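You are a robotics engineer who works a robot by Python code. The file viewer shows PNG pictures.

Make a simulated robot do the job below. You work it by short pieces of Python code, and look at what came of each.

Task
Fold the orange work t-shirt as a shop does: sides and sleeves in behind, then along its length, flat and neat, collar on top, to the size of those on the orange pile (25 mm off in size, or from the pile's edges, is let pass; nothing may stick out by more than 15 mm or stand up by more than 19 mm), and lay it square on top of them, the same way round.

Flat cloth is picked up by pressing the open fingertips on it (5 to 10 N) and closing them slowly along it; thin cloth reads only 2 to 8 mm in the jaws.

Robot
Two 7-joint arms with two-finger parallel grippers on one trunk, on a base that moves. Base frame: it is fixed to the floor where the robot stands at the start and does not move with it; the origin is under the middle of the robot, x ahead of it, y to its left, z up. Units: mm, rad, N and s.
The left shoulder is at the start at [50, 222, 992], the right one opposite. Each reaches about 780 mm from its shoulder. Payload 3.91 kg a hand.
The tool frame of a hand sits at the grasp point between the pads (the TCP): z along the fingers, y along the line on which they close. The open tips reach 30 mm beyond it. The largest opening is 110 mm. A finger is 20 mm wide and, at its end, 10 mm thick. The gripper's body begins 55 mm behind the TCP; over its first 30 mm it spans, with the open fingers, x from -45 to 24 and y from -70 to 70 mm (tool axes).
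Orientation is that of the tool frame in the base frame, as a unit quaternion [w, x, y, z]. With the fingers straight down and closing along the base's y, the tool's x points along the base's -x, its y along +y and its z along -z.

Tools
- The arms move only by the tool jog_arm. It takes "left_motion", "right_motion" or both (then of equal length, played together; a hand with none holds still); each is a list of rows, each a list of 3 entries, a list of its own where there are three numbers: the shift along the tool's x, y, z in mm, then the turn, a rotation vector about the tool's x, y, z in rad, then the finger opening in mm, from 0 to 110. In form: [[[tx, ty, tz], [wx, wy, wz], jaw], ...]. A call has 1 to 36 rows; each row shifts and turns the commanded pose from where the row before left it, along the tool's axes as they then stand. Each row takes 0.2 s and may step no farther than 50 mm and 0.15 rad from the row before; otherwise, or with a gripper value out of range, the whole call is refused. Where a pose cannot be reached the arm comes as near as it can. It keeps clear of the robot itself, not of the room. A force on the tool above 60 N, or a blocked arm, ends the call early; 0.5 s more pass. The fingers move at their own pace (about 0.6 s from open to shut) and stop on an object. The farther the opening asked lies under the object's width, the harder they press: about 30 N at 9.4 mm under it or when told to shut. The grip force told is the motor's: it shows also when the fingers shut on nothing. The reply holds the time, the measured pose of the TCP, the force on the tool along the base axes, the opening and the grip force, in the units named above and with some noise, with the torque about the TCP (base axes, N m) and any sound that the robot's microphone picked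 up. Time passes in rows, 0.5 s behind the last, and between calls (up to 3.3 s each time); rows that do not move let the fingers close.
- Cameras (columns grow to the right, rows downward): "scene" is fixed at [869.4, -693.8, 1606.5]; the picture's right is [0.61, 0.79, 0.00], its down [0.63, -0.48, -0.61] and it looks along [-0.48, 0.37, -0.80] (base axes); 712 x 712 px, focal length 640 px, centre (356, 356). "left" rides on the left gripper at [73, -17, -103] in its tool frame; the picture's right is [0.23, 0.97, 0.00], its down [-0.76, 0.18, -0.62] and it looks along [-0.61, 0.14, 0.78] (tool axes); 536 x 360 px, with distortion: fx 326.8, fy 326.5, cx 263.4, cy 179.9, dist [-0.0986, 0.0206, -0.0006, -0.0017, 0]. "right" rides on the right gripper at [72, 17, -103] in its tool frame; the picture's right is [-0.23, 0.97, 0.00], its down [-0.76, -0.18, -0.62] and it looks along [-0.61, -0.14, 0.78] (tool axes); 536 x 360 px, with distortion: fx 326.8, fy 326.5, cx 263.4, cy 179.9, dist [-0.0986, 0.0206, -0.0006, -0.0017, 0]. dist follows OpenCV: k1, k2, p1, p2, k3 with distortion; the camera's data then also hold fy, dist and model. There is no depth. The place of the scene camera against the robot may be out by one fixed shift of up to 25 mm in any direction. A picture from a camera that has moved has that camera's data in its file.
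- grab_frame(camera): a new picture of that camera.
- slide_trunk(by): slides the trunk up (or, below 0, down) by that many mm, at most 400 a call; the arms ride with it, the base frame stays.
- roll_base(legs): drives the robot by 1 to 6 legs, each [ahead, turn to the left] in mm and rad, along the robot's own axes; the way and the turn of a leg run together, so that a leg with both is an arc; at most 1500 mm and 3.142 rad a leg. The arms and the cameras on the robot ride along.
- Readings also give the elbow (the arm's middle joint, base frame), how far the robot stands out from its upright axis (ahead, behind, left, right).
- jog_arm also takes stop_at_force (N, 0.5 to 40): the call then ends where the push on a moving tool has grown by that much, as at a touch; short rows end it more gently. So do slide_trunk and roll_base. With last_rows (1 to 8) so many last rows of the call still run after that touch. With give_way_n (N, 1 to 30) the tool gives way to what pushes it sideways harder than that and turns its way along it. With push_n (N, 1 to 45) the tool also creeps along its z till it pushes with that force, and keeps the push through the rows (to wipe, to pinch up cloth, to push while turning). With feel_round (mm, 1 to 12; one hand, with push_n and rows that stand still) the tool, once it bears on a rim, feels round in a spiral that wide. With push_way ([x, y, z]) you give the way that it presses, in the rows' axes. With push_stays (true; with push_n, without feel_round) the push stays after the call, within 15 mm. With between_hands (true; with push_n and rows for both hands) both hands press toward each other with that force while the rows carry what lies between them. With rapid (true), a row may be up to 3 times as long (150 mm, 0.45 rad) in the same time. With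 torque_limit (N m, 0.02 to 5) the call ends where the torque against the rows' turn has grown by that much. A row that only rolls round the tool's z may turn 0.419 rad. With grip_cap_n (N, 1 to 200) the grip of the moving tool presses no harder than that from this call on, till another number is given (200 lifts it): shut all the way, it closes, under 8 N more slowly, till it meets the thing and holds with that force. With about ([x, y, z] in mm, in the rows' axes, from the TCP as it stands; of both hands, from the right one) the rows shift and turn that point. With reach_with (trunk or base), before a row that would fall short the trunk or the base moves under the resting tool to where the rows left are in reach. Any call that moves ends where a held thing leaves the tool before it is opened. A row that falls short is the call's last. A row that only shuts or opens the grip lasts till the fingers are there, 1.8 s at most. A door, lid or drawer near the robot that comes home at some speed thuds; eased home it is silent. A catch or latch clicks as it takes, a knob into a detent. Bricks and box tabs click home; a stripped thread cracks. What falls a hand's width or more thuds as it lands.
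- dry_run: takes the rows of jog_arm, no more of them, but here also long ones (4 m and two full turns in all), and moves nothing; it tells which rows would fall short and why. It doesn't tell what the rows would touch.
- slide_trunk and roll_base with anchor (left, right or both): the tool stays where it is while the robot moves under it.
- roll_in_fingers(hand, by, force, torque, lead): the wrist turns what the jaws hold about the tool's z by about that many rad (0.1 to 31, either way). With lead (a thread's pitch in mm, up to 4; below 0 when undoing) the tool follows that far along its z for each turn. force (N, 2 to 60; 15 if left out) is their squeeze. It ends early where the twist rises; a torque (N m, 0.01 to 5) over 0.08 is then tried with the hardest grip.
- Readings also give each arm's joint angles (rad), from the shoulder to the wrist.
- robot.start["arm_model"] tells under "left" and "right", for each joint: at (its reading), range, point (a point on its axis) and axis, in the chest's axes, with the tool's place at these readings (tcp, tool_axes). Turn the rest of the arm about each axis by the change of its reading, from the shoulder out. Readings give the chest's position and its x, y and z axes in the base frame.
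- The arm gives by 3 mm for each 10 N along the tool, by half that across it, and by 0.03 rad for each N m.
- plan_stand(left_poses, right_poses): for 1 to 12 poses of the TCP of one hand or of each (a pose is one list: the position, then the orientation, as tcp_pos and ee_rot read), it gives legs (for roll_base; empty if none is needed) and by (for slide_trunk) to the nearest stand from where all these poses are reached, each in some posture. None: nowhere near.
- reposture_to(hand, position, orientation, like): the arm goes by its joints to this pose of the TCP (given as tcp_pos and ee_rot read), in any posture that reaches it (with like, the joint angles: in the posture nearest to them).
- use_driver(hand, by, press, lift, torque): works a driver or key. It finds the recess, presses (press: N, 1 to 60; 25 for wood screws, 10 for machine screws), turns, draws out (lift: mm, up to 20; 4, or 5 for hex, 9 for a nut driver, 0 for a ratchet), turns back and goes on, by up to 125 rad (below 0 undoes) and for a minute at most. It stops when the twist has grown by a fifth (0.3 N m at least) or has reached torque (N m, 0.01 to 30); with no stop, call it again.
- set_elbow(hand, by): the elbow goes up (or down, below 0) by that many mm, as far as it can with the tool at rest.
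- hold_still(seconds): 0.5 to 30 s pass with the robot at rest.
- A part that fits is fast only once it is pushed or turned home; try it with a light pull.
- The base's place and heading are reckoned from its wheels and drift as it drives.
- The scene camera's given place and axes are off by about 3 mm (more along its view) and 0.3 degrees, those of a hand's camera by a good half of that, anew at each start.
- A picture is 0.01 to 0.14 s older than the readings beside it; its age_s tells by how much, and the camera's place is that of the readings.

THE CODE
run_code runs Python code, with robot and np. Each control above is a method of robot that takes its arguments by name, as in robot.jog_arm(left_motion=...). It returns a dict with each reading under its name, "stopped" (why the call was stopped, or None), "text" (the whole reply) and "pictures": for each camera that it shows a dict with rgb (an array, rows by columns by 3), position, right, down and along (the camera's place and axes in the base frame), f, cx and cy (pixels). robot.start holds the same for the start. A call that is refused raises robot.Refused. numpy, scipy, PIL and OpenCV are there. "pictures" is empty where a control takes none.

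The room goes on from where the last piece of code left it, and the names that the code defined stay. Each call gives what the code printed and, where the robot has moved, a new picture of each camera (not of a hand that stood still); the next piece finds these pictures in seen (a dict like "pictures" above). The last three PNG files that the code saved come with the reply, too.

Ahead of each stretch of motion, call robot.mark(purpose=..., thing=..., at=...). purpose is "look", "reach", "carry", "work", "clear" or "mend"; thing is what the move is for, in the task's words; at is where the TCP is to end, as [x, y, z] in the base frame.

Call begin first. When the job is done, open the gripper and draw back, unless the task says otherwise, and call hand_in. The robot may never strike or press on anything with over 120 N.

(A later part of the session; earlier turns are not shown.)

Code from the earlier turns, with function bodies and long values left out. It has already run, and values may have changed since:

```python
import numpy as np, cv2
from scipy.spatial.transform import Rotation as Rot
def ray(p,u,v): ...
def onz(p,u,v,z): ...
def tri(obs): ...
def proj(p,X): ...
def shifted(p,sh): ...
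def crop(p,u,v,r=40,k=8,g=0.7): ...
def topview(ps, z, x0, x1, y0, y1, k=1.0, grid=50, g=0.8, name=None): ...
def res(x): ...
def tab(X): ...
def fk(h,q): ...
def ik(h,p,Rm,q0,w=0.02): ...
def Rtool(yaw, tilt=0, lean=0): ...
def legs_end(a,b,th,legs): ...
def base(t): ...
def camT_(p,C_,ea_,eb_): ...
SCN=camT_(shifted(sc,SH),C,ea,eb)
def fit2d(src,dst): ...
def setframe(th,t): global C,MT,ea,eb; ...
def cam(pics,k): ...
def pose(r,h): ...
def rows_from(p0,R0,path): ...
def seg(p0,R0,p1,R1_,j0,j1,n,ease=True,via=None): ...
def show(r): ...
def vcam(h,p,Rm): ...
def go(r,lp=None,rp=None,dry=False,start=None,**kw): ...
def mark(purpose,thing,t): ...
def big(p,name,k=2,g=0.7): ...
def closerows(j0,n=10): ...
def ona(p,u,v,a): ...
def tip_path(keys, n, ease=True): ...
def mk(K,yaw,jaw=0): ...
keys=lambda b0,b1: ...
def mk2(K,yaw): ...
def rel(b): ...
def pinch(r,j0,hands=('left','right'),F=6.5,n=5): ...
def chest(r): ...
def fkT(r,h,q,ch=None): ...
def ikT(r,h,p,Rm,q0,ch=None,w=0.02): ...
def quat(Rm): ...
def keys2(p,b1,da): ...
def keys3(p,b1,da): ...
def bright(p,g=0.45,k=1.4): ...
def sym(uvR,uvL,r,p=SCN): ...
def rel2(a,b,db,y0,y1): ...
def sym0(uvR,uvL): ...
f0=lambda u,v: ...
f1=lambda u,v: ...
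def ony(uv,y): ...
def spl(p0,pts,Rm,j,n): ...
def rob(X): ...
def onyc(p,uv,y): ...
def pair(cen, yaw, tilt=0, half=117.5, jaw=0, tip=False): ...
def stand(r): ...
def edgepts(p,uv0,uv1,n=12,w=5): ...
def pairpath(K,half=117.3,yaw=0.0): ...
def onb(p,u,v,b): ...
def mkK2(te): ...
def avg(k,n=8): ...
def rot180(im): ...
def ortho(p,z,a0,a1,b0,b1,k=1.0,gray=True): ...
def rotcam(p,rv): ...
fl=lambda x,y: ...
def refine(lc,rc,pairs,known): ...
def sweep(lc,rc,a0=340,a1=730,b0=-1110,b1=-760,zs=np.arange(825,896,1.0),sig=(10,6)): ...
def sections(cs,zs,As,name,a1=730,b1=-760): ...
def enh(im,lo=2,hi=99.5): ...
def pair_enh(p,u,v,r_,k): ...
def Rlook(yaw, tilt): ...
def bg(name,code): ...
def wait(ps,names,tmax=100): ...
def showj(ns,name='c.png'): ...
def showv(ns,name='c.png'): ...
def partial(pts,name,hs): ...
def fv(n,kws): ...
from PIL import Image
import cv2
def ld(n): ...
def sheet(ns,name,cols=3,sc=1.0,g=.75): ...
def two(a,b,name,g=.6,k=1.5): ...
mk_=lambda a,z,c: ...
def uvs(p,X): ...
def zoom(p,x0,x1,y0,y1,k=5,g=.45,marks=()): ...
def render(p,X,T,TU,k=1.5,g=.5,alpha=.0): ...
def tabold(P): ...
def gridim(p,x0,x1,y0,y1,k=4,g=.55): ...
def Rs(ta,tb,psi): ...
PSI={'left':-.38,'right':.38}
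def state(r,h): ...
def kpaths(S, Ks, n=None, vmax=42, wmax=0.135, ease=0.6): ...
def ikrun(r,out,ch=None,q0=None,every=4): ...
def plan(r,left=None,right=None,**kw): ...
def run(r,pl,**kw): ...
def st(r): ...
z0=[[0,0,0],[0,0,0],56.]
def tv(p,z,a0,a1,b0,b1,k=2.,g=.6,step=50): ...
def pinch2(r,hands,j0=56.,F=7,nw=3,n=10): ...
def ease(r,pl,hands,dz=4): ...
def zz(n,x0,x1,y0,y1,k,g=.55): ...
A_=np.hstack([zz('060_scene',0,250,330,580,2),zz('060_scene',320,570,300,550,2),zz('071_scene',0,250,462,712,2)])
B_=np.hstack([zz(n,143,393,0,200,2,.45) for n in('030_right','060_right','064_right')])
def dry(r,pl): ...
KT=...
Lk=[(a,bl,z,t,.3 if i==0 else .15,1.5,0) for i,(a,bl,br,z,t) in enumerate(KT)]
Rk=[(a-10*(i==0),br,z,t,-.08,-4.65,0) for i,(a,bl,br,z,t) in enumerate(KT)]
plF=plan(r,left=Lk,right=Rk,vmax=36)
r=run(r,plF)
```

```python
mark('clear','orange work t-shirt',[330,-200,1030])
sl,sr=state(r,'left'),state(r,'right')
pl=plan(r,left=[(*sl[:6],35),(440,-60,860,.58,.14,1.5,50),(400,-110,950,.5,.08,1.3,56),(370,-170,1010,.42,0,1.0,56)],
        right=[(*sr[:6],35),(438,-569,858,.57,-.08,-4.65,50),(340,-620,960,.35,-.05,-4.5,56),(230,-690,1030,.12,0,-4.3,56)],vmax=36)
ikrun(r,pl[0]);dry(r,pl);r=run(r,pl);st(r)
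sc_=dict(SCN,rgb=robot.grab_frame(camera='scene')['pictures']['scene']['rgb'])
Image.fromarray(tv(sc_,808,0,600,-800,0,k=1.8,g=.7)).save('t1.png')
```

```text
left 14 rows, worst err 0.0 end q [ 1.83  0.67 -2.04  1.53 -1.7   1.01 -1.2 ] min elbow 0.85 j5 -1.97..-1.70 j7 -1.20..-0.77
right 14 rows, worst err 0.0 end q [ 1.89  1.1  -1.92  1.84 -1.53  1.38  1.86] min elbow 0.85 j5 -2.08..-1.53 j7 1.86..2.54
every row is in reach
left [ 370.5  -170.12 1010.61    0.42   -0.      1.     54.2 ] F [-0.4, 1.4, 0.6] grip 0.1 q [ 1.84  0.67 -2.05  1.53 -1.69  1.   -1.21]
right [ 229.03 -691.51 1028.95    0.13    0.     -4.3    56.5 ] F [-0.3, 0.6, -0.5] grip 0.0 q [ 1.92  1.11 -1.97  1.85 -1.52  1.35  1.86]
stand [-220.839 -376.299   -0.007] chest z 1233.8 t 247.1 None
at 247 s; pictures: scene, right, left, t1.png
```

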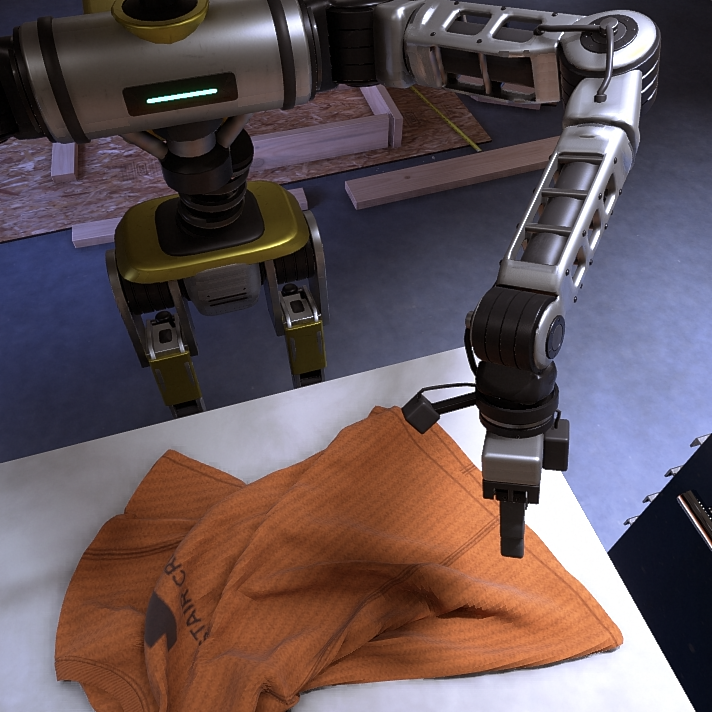

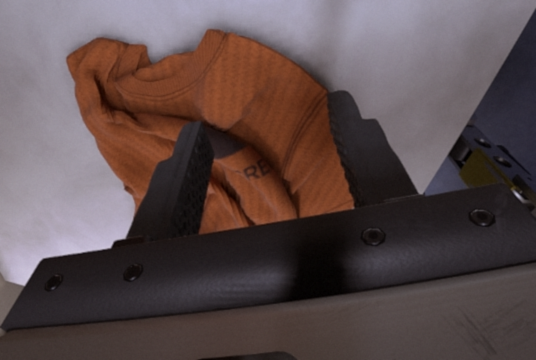

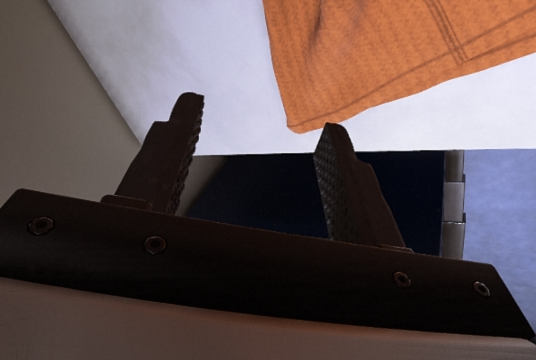

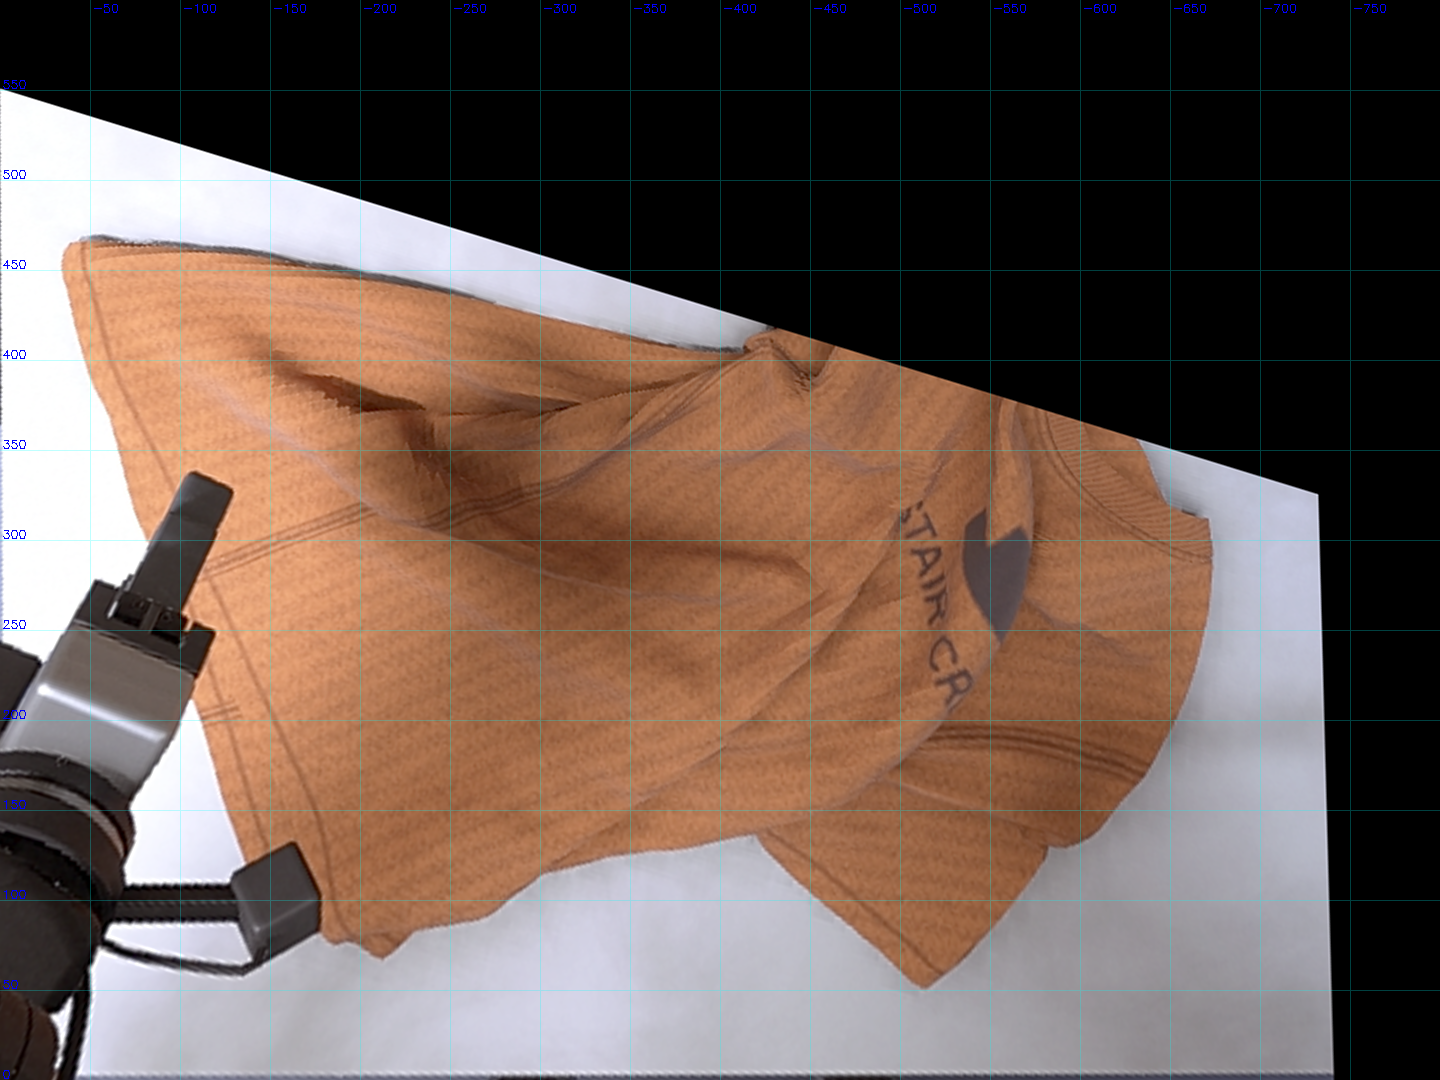

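```python
rC=cam(seen,'right');rC['rgb']=np.mean([robot.grab_frame(camera='right')['pictures']['right']['rgb'].astype(float) for i in range(5)],0)
t_=tv(rC,810,140,540,-740,-420,k=2.2,g=.6)
Image.fromarray(np.hstack([t_,zoom(rC,50,270,15,235,k=4,g=.55)])).save('t1.png')
```

```text
at 247 s; pictures: t1.png
```

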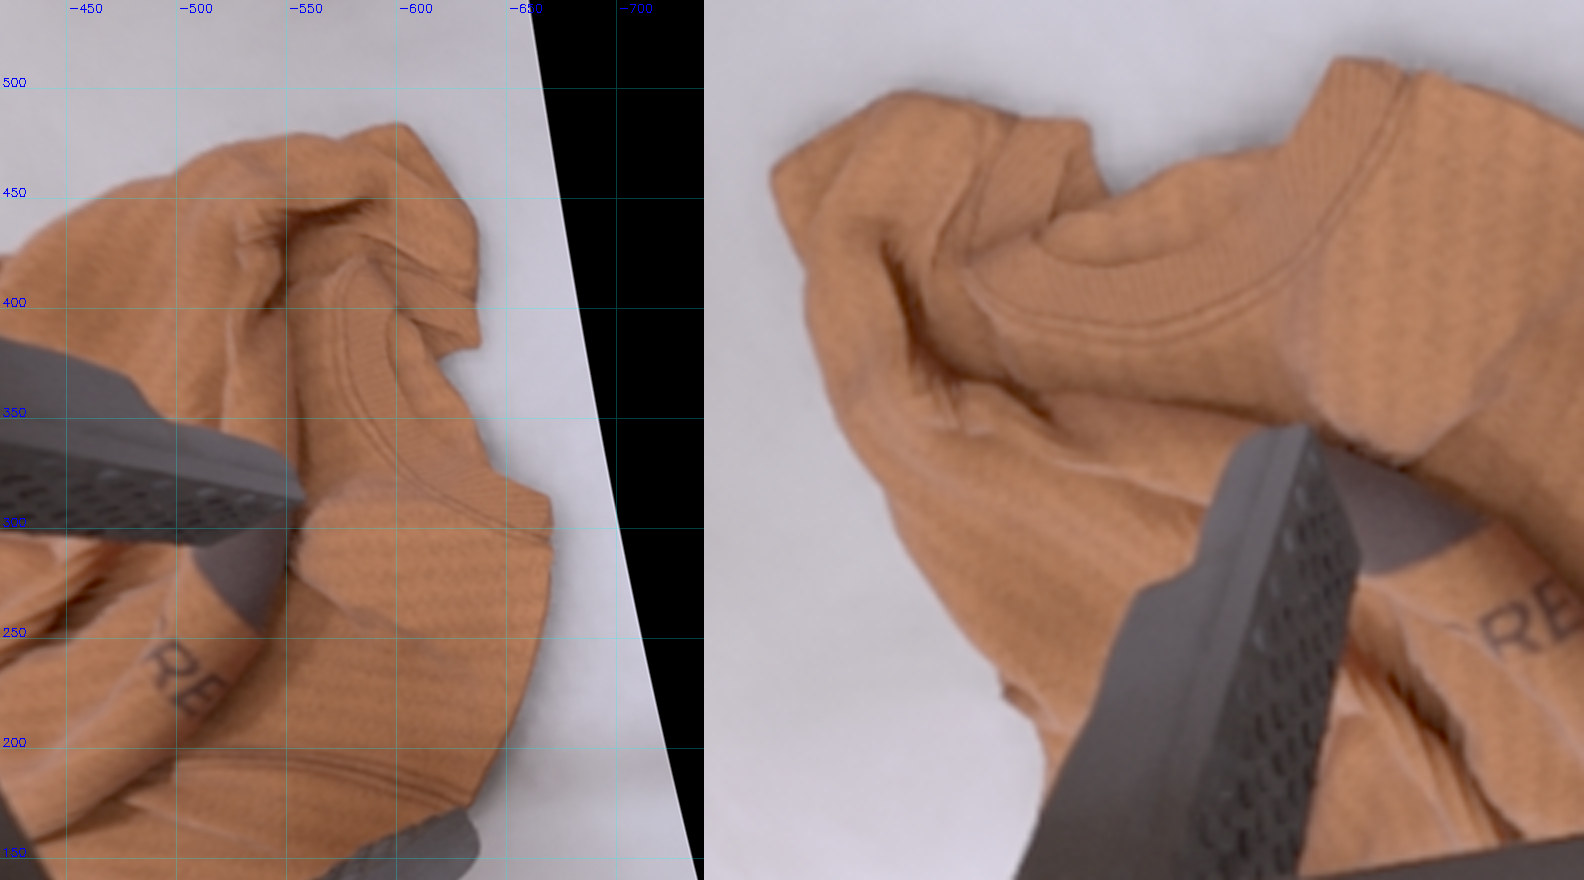

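```python
def chest_at(a,b,th,z): return (np.array([a,b,z],float),Rot.from_rotvec([0,0,th]).as_matrix())
def rel(sd,f,l,z,tf,tl,psi,j):
    a,b,th=sd;c,s_=np.cos(th),np.sin(th);return (a+c*f-s_*l,b+s_*f+c*l,z,c*tf-s_*tl,s_*tf+c*tl,psi+th,j)
def turned(S,sd0,dth):
    a,b,th=sd0;c,s_=np.cos(dth),np.sin(dth);d=S[:2]-[a,b];return np.r_[a+c*d[0]-s_*d[1],b+s_*d[0]+c*d[1],S[2],c*S[3]-s_*S[4],s_*S[3]+c*S[4],S[5]+dth,S[6]]
sd0=stand(r);sd1=(sd0[0],sd0[1],sd0[2]-.55);ch1=chest_at(*sd1,1234)
S_={h:turned(state(r,h),sd0,-.55) for h in('left','right')}
tl=.6*np.array([np.cos(-.68),np.sin(-.68)])
KA={'left':[(415,-580,930,.45,-.32,1.6,56),(430,-611,850,*tl,2.46,56),(430,-611,815,*tl,2.46,56)],'right':[(120,-700,950,.05,0,-4.78,56),(192,-608,850,0,0,-4.71,56),(192,-608,806,0,0,-4.71,56)]}
o=kpaths(S_,KA);q1=ikrun(r,o,ch1)
S2={h:np.array(KA[h][-1]) for h in KA}
KB={'left':[(400,-580,1000,.5,-.4,2.5,0),rel(sd1,540,150,1250,.9,0,3.1,0),rel(sd1,460,138,1490,1.25,-.1,3.14,0)],'right':[(185,-620,980,.15,-.05,-4.5,0),rel(sd1,480,-100,1225,.7,0,-3.5,0),rel(sd1,460,-138,1460,1.25,.1,-3.14,0)]}
o=kpaths(S2,KB);q2=ikrun(r,o,ch1,q1)
for h in q2: print(h,np.round([ (x-ch1[0])@ch1[1] for x in fkT(r,h,q2[h],ch1)[2][3:]]))
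```

```text
left 27 rows, worst err 0.0 end q [ 1.22  0.24 -1.83  0.75 -2.    0.58  0.73] min elbow 0.75 j5 -2.02..-1.69 j7 -1.17..0.78
right 27 rows, worst err 0.0 end q [ 1.34 -0.03 -2.    1.02 -1.56  1.09  2.1 ] min elbow 1.02 j5 -1.56..-1.51 j7 1.88..2.25
left 23 rows, worst err 0.0 end q [ 2.41  0.71 -1.35  1.83 -1.85  1.53  1.14] min elbow 0.84 j5 -2.09..-1.85 j7 0.78..1.20
right 23 rows, worst err 0.0 end q [ 2.56  0.76 -1.59  1.94 -1.8   1.38  1.25] min elbow 1.07 j5 -1.80..-1.55 j7 1.25..2.15
left [[206. 401. 180.]
 [229. 328. 236.]
 [252. 155. 325.]
 [304. 151. 307.]]
right [[ 176. -413.  191.]
 [ 208. -336.  234.]
 [ 252. -155.  295.]
 [ 304. -151.  277.]]
at 247 s; pictures: none, as the robot has not moved
```

```python
mark('reach','orange work t-shirt',[192,-608,880])
r=robot.roll_base(legs=[[0,-.55]]);PSI['left']-=.55;PSI['right']-=.55
pl=plan(r,left=[(415,-580,940,.45,-.32,1.6,56),(424,-606,866,*tl,2.46,56)],right=[(120,-700,960,.05,0,-4.78,56),(192,-608,856,0,0,-4.71,56)])
dry(r,pl);r=run(r,pl);st(r)
pL=cam({'left':robot.grab_frame(camera='left')['pictures']['left']},'left');pR=cam({'right':robot.grab_frame(camera='right')['pictures']['right']},'right')
Image.fromarray(np.hstack([tv(pL,815,340,540,-700,-500,k=3),tv(pR,806,120,320,-720,-520,k=3)])).save('t1.png')
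```

```text
every row is in reach
left [ 422.8  -606.4   865.4     0.46   -0.38    2.46   54.2 ] F [-0.7, 1.6, -1.2] grip 0.1 q [ 1.34  0.38 -1.84  1.03 -2.06  0.7   0.86]
right [ 191.63 -608.09  855.7     0.      0.     -4.71   56.5 ] F [-1.1, -1.2, 0.8] grip 0.1 q [ 1.45  0.02 -1.96  1.15 -1.52  1.16  2.15]
stand [-223.077 -377.483   -0.561] chest z 1231.9 t 253.6 None
at 254 s; pictures: scene, right, left, t1.png
```

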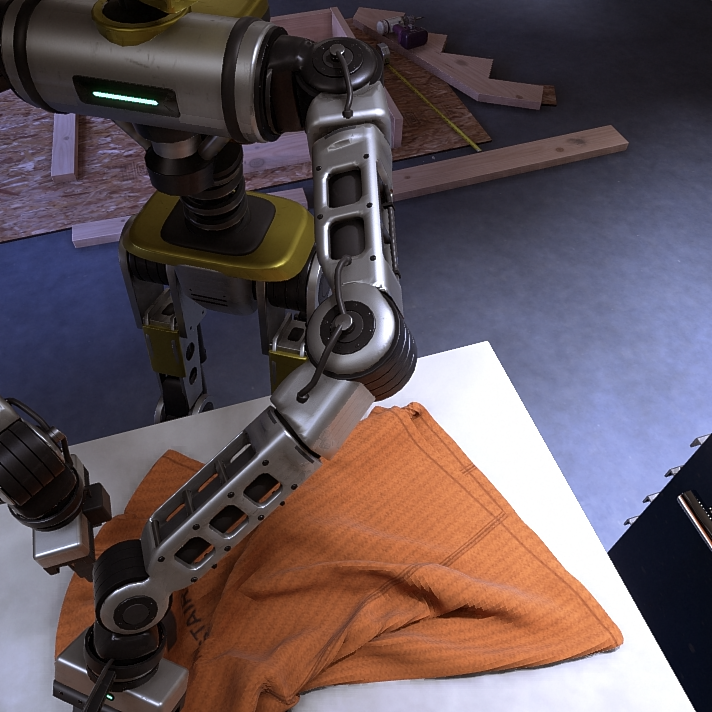

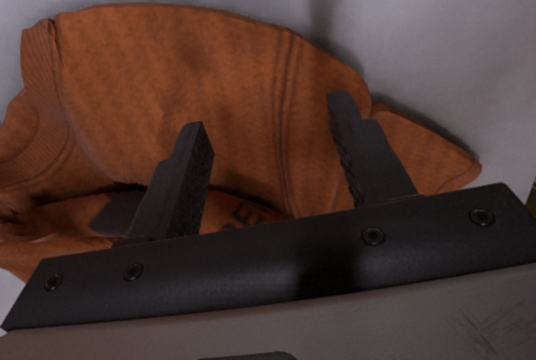

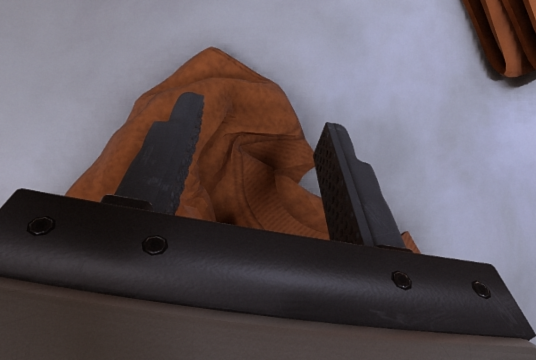

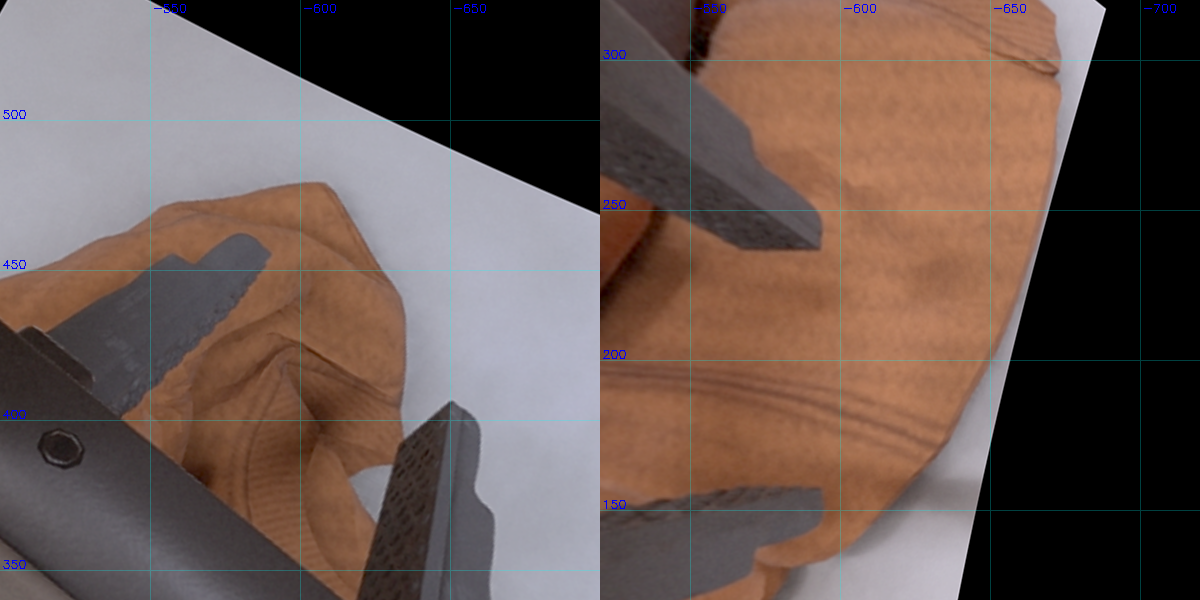

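```python
tl=.58*np.array([np.cos(-.79),np.sin(-.79)])
pl=plan(r,left=[(433,-604,821,*tl,2.35,56)],right=[(192,-611,809,0,0,-4.71,56)],vmax=18)
dry(r,pl);r=run(r,pl)
rows=[z0]*3+closerows(56,10)
r=robot.jog_arm(left_motion=rows,right_motion=rows,push_n=7,push_way=[-.27,0,.96]);st(r);print([l for l in r['text'].split('\n') if 'short' in l])
```

```text
every row is in reach
left [ 438.15 -606.78  809.84    0.42   -0.41    2.35    2.3 ] F [-0.2, -0.5, 6.9] grip 13.2 q [ 1.2   0.26 -1.78  0.67 -1.83  0.55  0.42]
right [ 192.44 -607.26  802.6    -0.      0.     -4.7     3.5 ] F [-1.7, 0.2, 6.7] grip 30.1 q [ 1.33 -0.04 -1.99  0.99 -1.55  1.1   2.08]
stand [-223.077 -377.483   -0.561] chest z 1231.9 t 269.9 None
[]
at 270 s; pictures: scene, right, left
```

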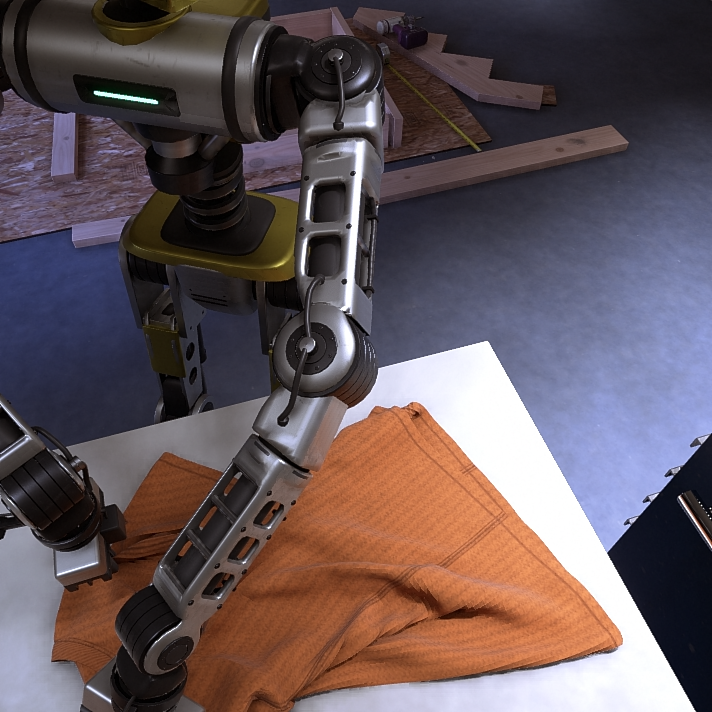

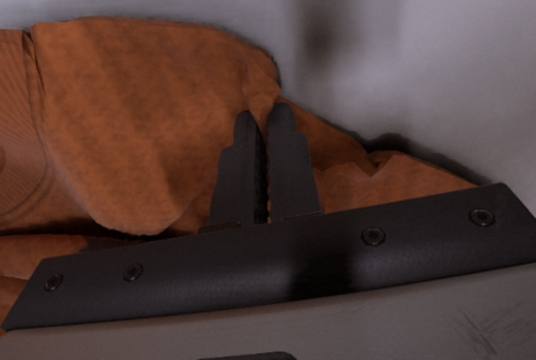

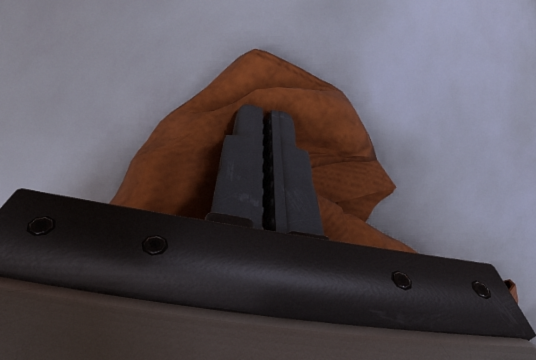

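```python
fr=np.mean([robot.grab_frame(camera='left')['pictures']['left']['rgb'].astype(float) for i in range(5)],0)
Image.fromarray(np.hstack([zoom({'rgb':fr},150,400,40,250,4,.45),zoom(pL,130,380,40,250,3,.45)[:630].repeat(1,0) if False else np.pad(zoom(pL,130,380,40,250,3,.45),((0,210),(0,0),(0,0)))])).save('t1.png')
g=robot.grab_frame(camera='scene');print(g['left_finger_gap'] if 'left_finger_gap' in g else list(g))
```

```text
['stopped', 'text', 'taken', 'pictures']
at 270 s; pictures: t1.png
```

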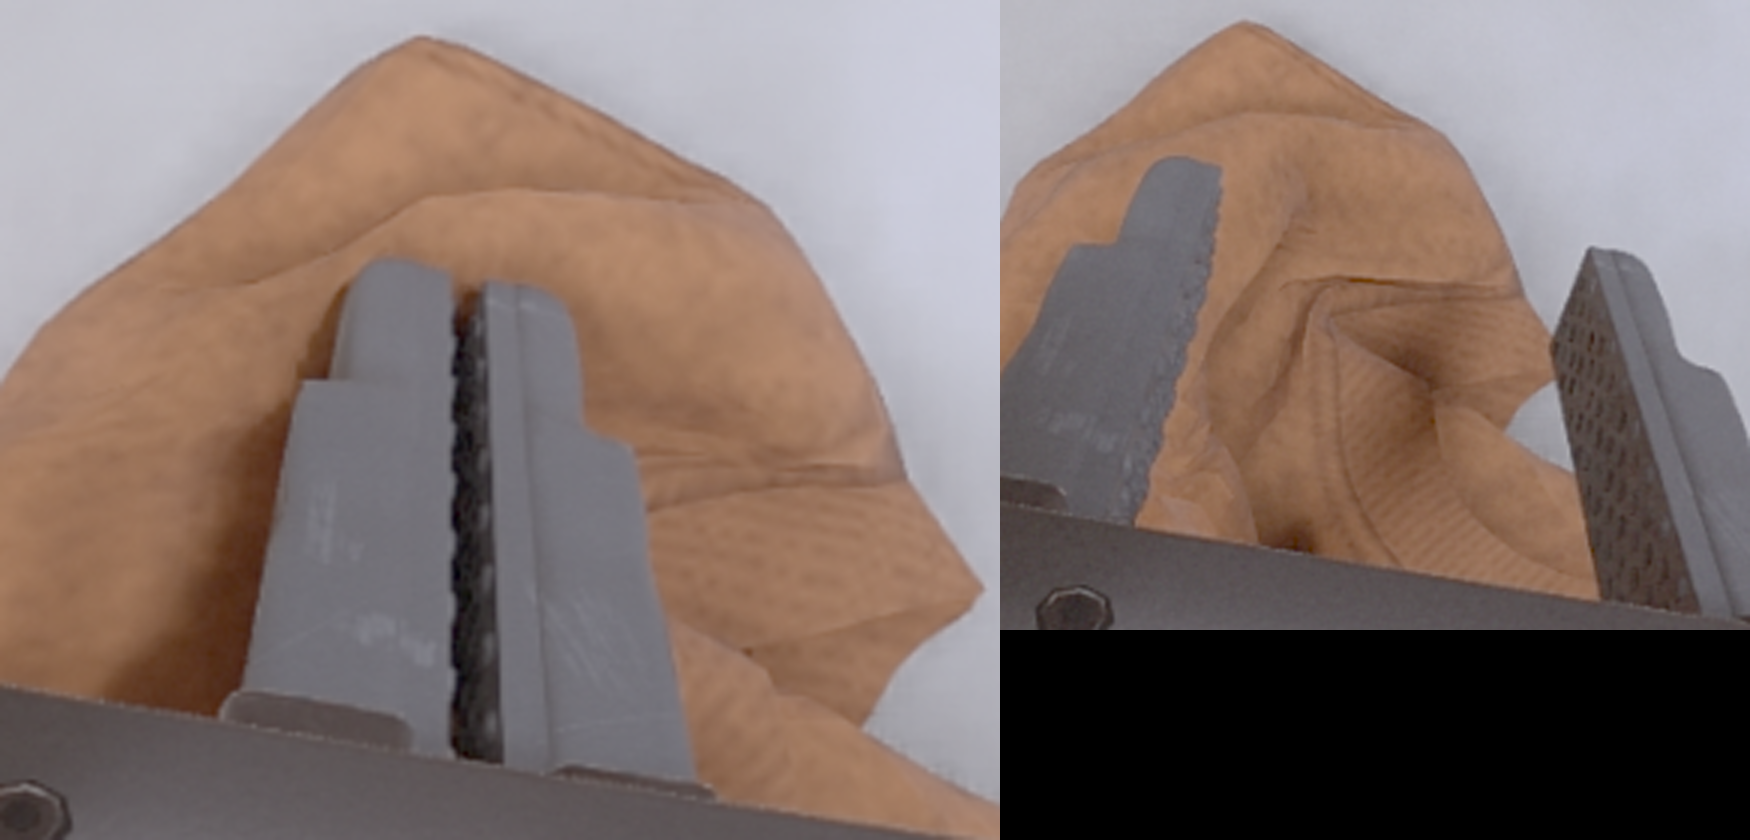

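```python
import inspect
print(st(r))
for h in ('left','right'): print(h, state(r,h))
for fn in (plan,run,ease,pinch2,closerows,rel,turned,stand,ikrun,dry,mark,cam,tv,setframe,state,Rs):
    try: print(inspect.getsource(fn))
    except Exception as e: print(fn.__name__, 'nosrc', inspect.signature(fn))
```

```text
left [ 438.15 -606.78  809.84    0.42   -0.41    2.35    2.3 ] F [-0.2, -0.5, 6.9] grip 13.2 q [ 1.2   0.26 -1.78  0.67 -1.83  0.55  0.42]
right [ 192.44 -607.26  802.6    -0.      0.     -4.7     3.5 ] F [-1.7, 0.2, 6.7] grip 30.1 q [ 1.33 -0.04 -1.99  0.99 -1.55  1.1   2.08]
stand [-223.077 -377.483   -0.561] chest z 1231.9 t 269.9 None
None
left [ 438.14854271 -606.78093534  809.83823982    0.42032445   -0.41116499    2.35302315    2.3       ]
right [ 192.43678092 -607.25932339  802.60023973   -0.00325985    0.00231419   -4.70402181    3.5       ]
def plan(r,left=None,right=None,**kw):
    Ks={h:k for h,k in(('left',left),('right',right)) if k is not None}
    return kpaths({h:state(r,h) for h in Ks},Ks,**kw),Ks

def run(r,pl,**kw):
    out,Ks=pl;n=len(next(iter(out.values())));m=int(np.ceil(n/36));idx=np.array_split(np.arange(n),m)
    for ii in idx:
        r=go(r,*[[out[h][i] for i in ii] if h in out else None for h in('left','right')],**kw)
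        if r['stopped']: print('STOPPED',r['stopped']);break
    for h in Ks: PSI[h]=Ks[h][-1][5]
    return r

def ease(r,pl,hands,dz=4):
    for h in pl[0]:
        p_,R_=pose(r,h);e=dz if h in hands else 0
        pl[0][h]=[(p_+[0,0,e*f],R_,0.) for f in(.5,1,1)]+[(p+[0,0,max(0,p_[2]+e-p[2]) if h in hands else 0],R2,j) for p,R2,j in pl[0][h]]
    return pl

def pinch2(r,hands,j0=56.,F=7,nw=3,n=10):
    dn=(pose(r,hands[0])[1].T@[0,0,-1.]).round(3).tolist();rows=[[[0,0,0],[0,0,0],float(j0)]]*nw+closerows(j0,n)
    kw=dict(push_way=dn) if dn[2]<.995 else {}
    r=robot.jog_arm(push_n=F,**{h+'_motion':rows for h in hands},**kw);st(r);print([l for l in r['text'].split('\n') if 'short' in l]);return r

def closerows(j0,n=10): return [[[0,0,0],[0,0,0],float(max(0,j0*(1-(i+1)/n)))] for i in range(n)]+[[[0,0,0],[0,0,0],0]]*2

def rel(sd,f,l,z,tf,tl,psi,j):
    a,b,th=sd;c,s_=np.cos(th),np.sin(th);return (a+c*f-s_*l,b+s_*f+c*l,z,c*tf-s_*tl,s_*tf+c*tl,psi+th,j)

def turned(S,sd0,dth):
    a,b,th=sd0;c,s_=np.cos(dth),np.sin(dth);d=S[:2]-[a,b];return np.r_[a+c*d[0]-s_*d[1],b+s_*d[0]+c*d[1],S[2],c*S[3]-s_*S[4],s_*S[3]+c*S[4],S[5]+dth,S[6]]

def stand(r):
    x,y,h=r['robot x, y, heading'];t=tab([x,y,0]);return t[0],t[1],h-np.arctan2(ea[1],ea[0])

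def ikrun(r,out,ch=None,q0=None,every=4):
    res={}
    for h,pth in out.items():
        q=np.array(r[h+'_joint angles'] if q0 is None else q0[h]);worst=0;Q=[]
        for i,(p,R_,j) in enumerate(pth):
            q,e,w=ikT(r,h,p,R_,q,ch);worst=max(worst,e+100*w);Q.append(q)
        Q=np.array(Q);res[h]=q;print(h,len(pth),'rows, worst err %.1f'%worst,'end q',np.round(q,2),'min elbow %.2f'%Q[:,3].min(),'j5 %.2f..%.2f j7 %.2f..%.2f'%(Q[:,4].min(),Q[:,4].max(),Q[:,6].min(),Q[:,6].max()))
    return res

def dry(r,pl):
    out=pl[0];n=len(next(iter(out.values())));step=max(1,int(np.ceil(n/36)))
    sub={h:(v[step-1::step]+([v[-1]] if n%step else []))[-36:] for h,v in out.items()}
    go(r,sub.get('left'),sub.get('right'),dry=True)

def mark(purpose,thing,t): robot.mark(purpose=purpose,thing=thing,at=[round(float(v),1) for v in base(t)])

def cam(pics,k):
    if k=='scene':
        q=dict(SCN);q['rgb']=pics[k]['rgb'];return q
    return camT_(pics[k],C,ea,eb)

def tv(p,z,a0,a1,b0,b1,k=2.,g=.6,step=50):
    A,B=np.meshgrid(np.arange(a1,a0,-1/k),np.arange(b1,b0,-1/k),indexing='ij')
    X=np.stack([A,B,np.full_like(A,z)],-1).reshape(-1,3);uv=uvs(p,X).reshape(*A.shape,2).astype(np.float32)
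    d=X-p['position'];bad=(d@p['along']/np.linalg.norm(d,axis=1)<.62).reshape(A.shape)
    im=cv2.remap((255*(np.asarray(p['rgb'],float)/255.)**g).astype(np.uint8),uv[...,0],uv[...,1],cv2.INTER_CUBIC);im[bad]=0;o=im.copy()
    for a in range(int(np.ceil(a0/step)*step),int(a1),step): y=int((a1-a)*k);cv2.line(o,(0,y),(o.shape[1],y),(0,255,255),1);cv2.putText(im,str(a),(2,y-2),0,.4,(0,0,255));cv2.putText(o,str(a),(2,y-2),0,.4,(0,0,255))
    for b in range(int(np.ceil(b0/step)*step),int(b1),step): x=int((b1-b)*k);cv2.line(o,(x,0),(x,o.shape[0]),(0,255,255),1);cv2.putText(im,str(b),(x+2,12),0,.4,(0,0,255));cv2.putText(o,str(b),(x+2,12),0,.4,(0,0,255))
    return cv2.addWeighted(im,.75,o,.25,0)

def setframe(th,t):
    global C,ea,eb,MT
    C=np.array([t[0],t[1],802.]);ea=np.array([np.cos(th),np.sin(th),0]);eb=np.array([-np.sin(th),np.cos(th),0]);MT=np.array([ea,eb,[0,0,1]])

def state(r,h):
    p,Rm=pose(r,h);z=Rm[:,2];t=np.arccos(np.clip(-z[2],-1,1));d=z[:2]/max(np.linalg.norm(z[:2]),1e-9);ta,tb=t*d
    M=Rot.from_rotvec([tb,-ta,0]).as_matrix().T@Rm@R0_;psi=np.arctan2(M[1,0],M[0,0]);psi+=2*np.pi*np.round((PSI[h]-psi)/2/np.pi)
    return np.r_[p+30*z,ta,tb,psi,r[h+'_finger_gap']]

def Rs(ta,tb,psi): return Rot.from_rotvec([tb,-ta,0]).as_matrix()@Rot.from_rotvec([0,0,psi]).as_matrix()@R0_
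at 270 s; pictures: none, as the robot has not moved
```

```python
from PIL import Image
P={}
for k in ('scene','left','right'):
    g=robot.grab_frame(camera=k);P[k]=g['pictures'][k]
Image.fromarray(cv2.resize(np.asarray(P['scene']['rgb']),None,fx=1.6,fy=1.6,interpolation=cv2.INTER_CUBIC)).save('s.png')
Image.fromarray(cv2.resize(np.asarray(P['left']['rgb']),None,fx=2.2,fy=2.2,interpolation=cv2.INTER_CUBIC)).save('l.png')
Image.fromarray(cv2.resize(np.asarray(P['right']['rgb']),None,fx=2.2,fy=2.2,interpolation=cv2.INTER_CUBIC)).save('r.png')
```

```text
at 270 s; pictures: s.png, l.png, r.png
```

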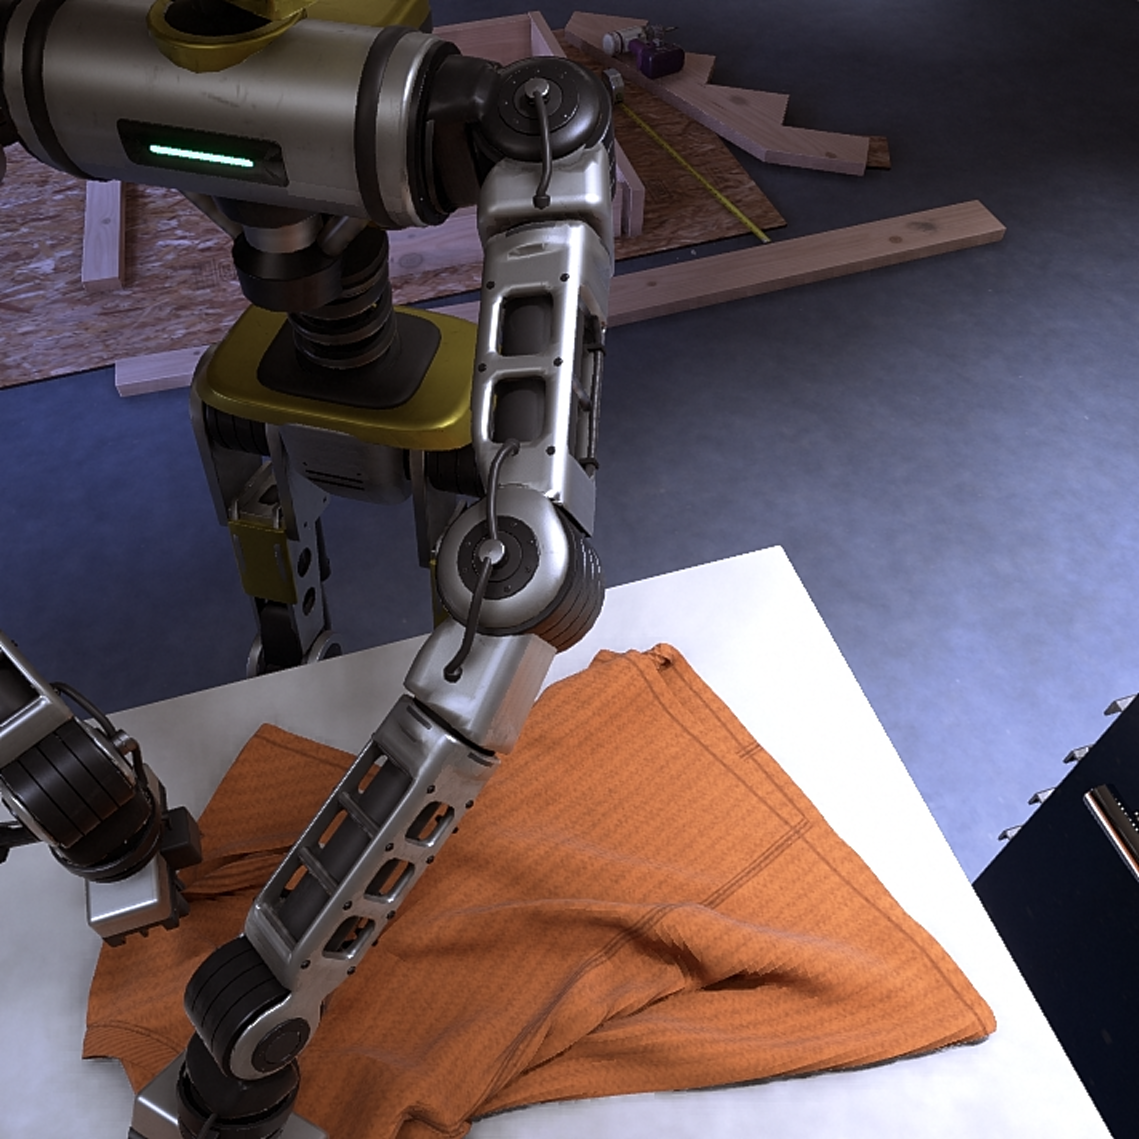

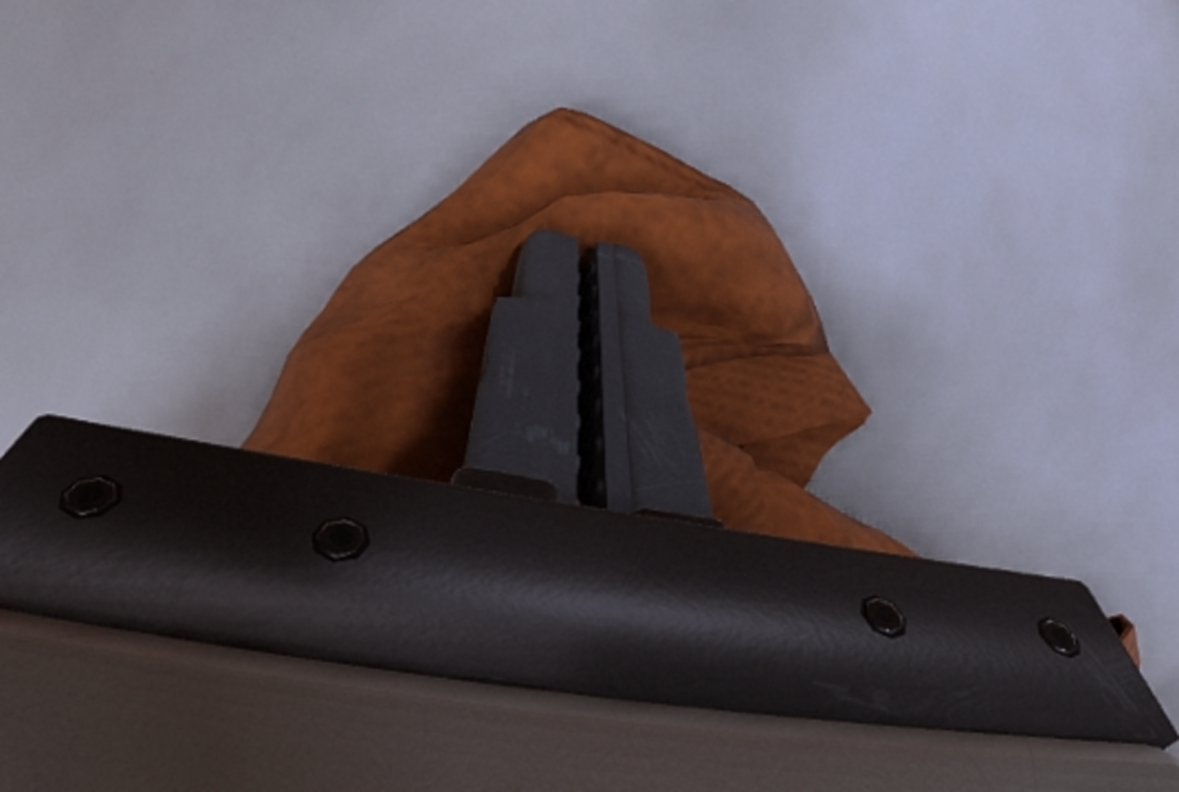

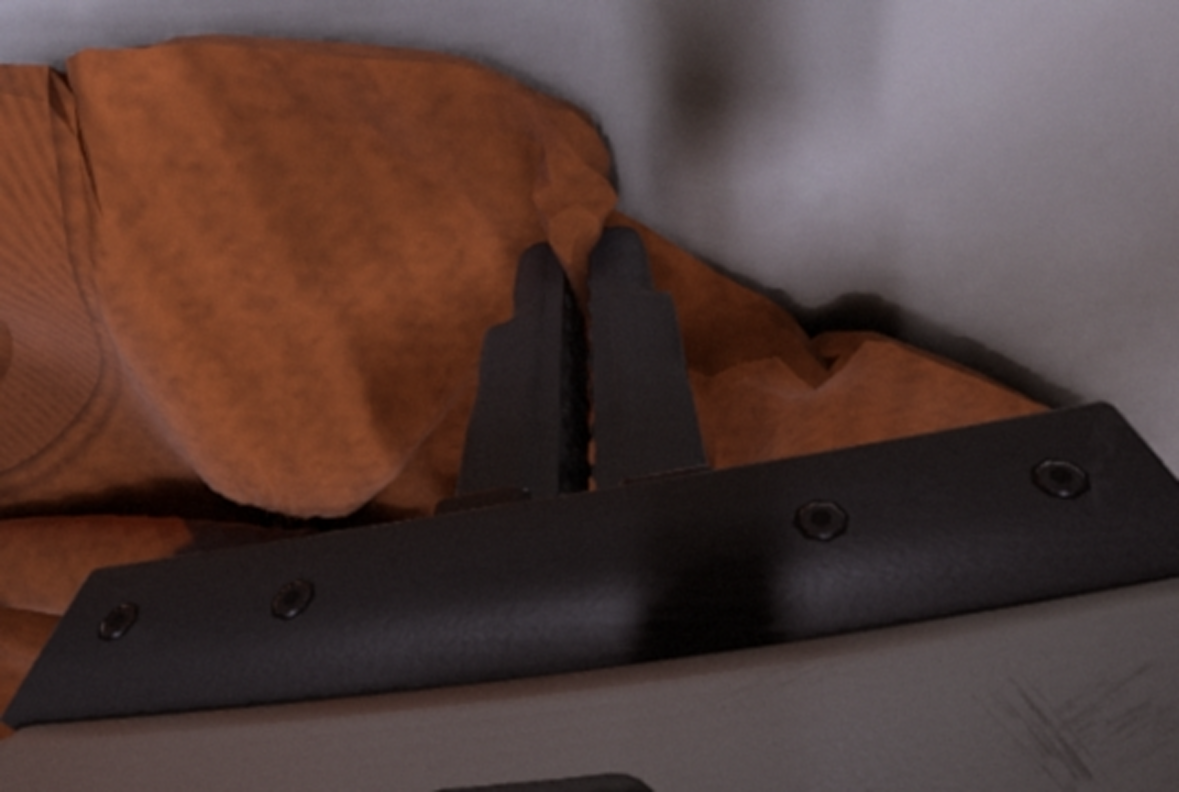

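```python
sd1=stand(r)
mark('mend','orange t-shirt (lift by the shoulders to hang it straight)',(420,-595,900))
pl=plan(r,left=[(422,-597,895,.45,-.41,2.4,0)],right=[(190,-612,885,.06,-.02,-4.62,0)],vmax=25)
pl=ease(r,pl,('left','right'))
ikrun(r,pl[0]);dry(r,pl)
r=run(r,pl);st(r)
```

```text
left 8 rows, worst err 0.0 end q [ 1.39  0.46 -1.81  1.14 -2.04  0.72  0.79] min elbow 0.69 j5 -2.04..-1.83 j7 0.43..0.79
right 8 rows, worst err 0.0 end q [ 1.52  0.08 -1.95  1.29 -1.56  1.15  2.15] min elbow 1.00 j5 -1.57..-1.55 j7 2.08..2.15
every row is in reach
left [ 421.74 -597.48  891.25    0.44   -0.41    2.4     2.3 ] F [0.4, 2.1, -0.6] grip 11.7 q [ 1.38  0.46 -1.81  1.13 -2.03  0.72  0.78]
right [ 189.69 -611.79  880.66    0.06   -0.02   -4.63    3.5 ] F [0.7, 0.9, -1.1] grip 30.3 q [ 1.52  0.08 -1.96  1.29 -1.58  1.15  2.16]
stand [-223.077 -377.483   -0.561] chest z 1231.9 t 271.9 None
at 272 s; pictures: scene, right, left
```

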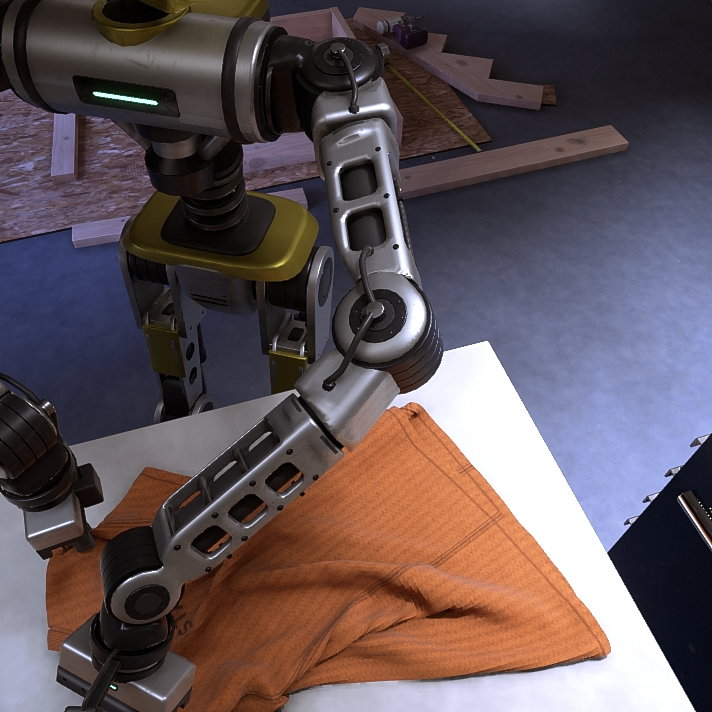

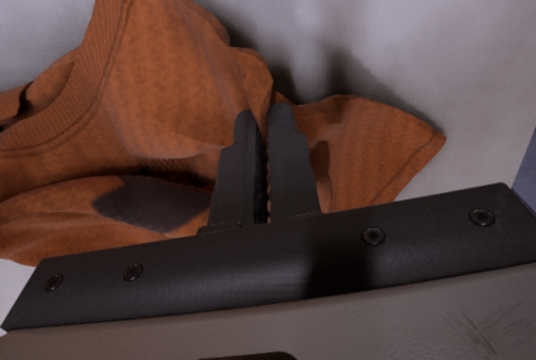

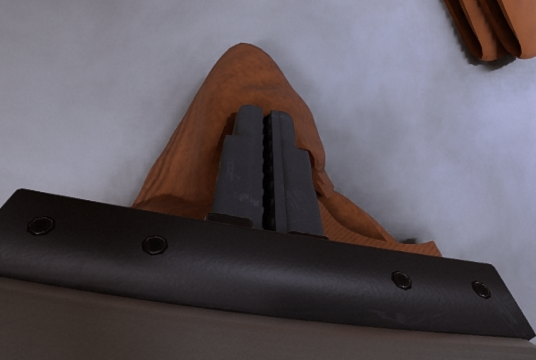

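```python
KL=[(400,-580,1000,.5,-.4,2.5,0),rel(sd1,540,150,1250,.9,0,3.1,0),rel(sd1,460,138,1490,1.25,-.1,3.14,0)]
KR=[(185,-620,980,.15,-.05,-4.5,0),rel(sd1,480,-100,1225,.7,0,-3.5,0),rel(sd1,460,-138,1460,1.25,.1,-3.14,0)]
print(np.round(KL,2),np.round(KR,2))
pl=plan(r,left=KL,right=KR,vmax=40)
print([round(float(np.linalg.norm((a[0]+30*a[1][:,2])-(b[0]+30*b[1][:,2])))) for a,b in zip(pl[0]['left'],pl[0]['right'])])
ikrun(r,pl[0]);dry(r,pl)
```

```text
[[ 400.   -580.   1000.      0.5    -0.4     2.5     0.  ]
 [ 313.92 -537.91 1250.      0.76   -0.48    2.54    0.  ]
 [ 239.8  -505.49 1490.      1.01   -0.75    2.58    0.  ]] [[ 185.   -620.    980.      0.15   -0.05   -4.5     0.  ]
 [ 130.06 -717.62 1225.      0.59   -0.37   -4.06    0.  ]
 [  92.9  -739.15 1460.      1.11   -0.58   -3.7     0.  ]]
[231, 228, 226, 223, 219, 217, 218, 222, 231, 241, 251, 258, 262, 265, 269, 272, 274, 276, 277, 277, 278]
left 21 rows, worst err 0.0 end q [ 2.4   0.7  -1.32  1.83 -1.86  1.55  1.14] min elbow 1.19 j5 -2.08..-1.86 j7 0.82..1.20
right 21 rows, worst err 0.0 end q [ 2.55  0.77 -1.58  1.94 -1.79  1.39  1.24] min elbow 1.32 j5 -1.79..-1.55 j7 1.24..2.16
every row is in reach
at 272 s; pictures: scene
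```

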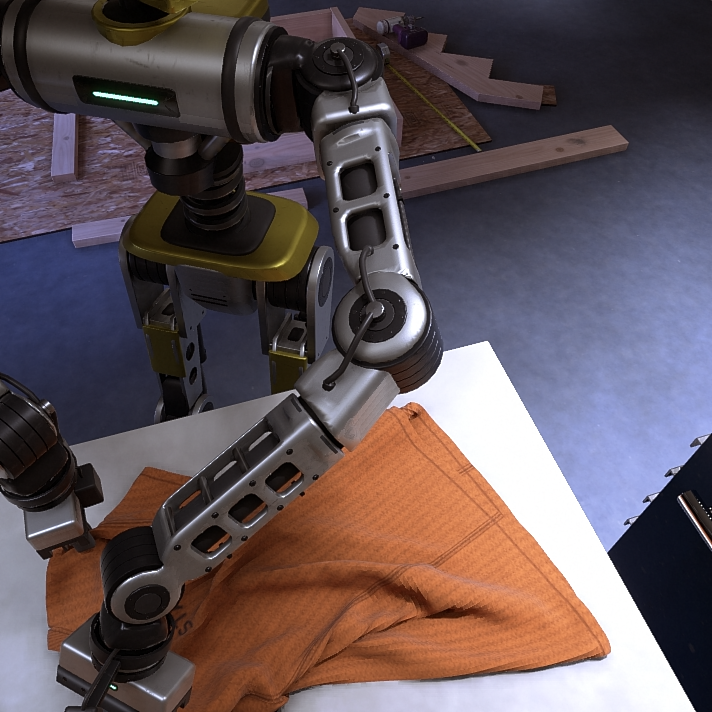

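```python
mark('mend','orange t-shirt (lift by the shoulders to hang it straight)',KL[-1][:3])
r=run(r,pl);st(r)
Image.fromarray(cv2.resize(np.asarray(r['pictures']['scene']['rgb']),None,fx=1.6,fy=1.6,interpolation=cv2.INTER_CUBIC)).save('s.png')
```

```text
left [ 241.32 -504.06 1489.93    1.01   -0.75    2.58    2.3 ] F [1.2, 0.1, 1.0] grip 12.1 q [ 2.4   0.71 -1.33  1.84 -1.86  1.55  1.14]
right [  93.33 -737.97 1459.5     1.12   -0.58   -3.7     3.5 ] F [0.9, 4.1, -0.4] grip 30.0 q [ 2.56  0.77 -1.59  1.96 -1.8   1.38  1.25]
stand [-222.982 -377.451   -0.561] chest z 1234.1 t 277.1 None
Traceback (most recent call last):
  File "code143", line 3, in <module>
    Image.fromarray(cv2.resize(np.asarray(r['pictures']['scene']['rgb']),None,fx=1.6,fy=1.6,interpolation=cv2.INTER_CUBIC)).save('s.png')
                                          ~~~~~~~~~~~~~^^^^^^^^^
KeyError: 'scene'
at 277 s; pictures: scene, right, left
```

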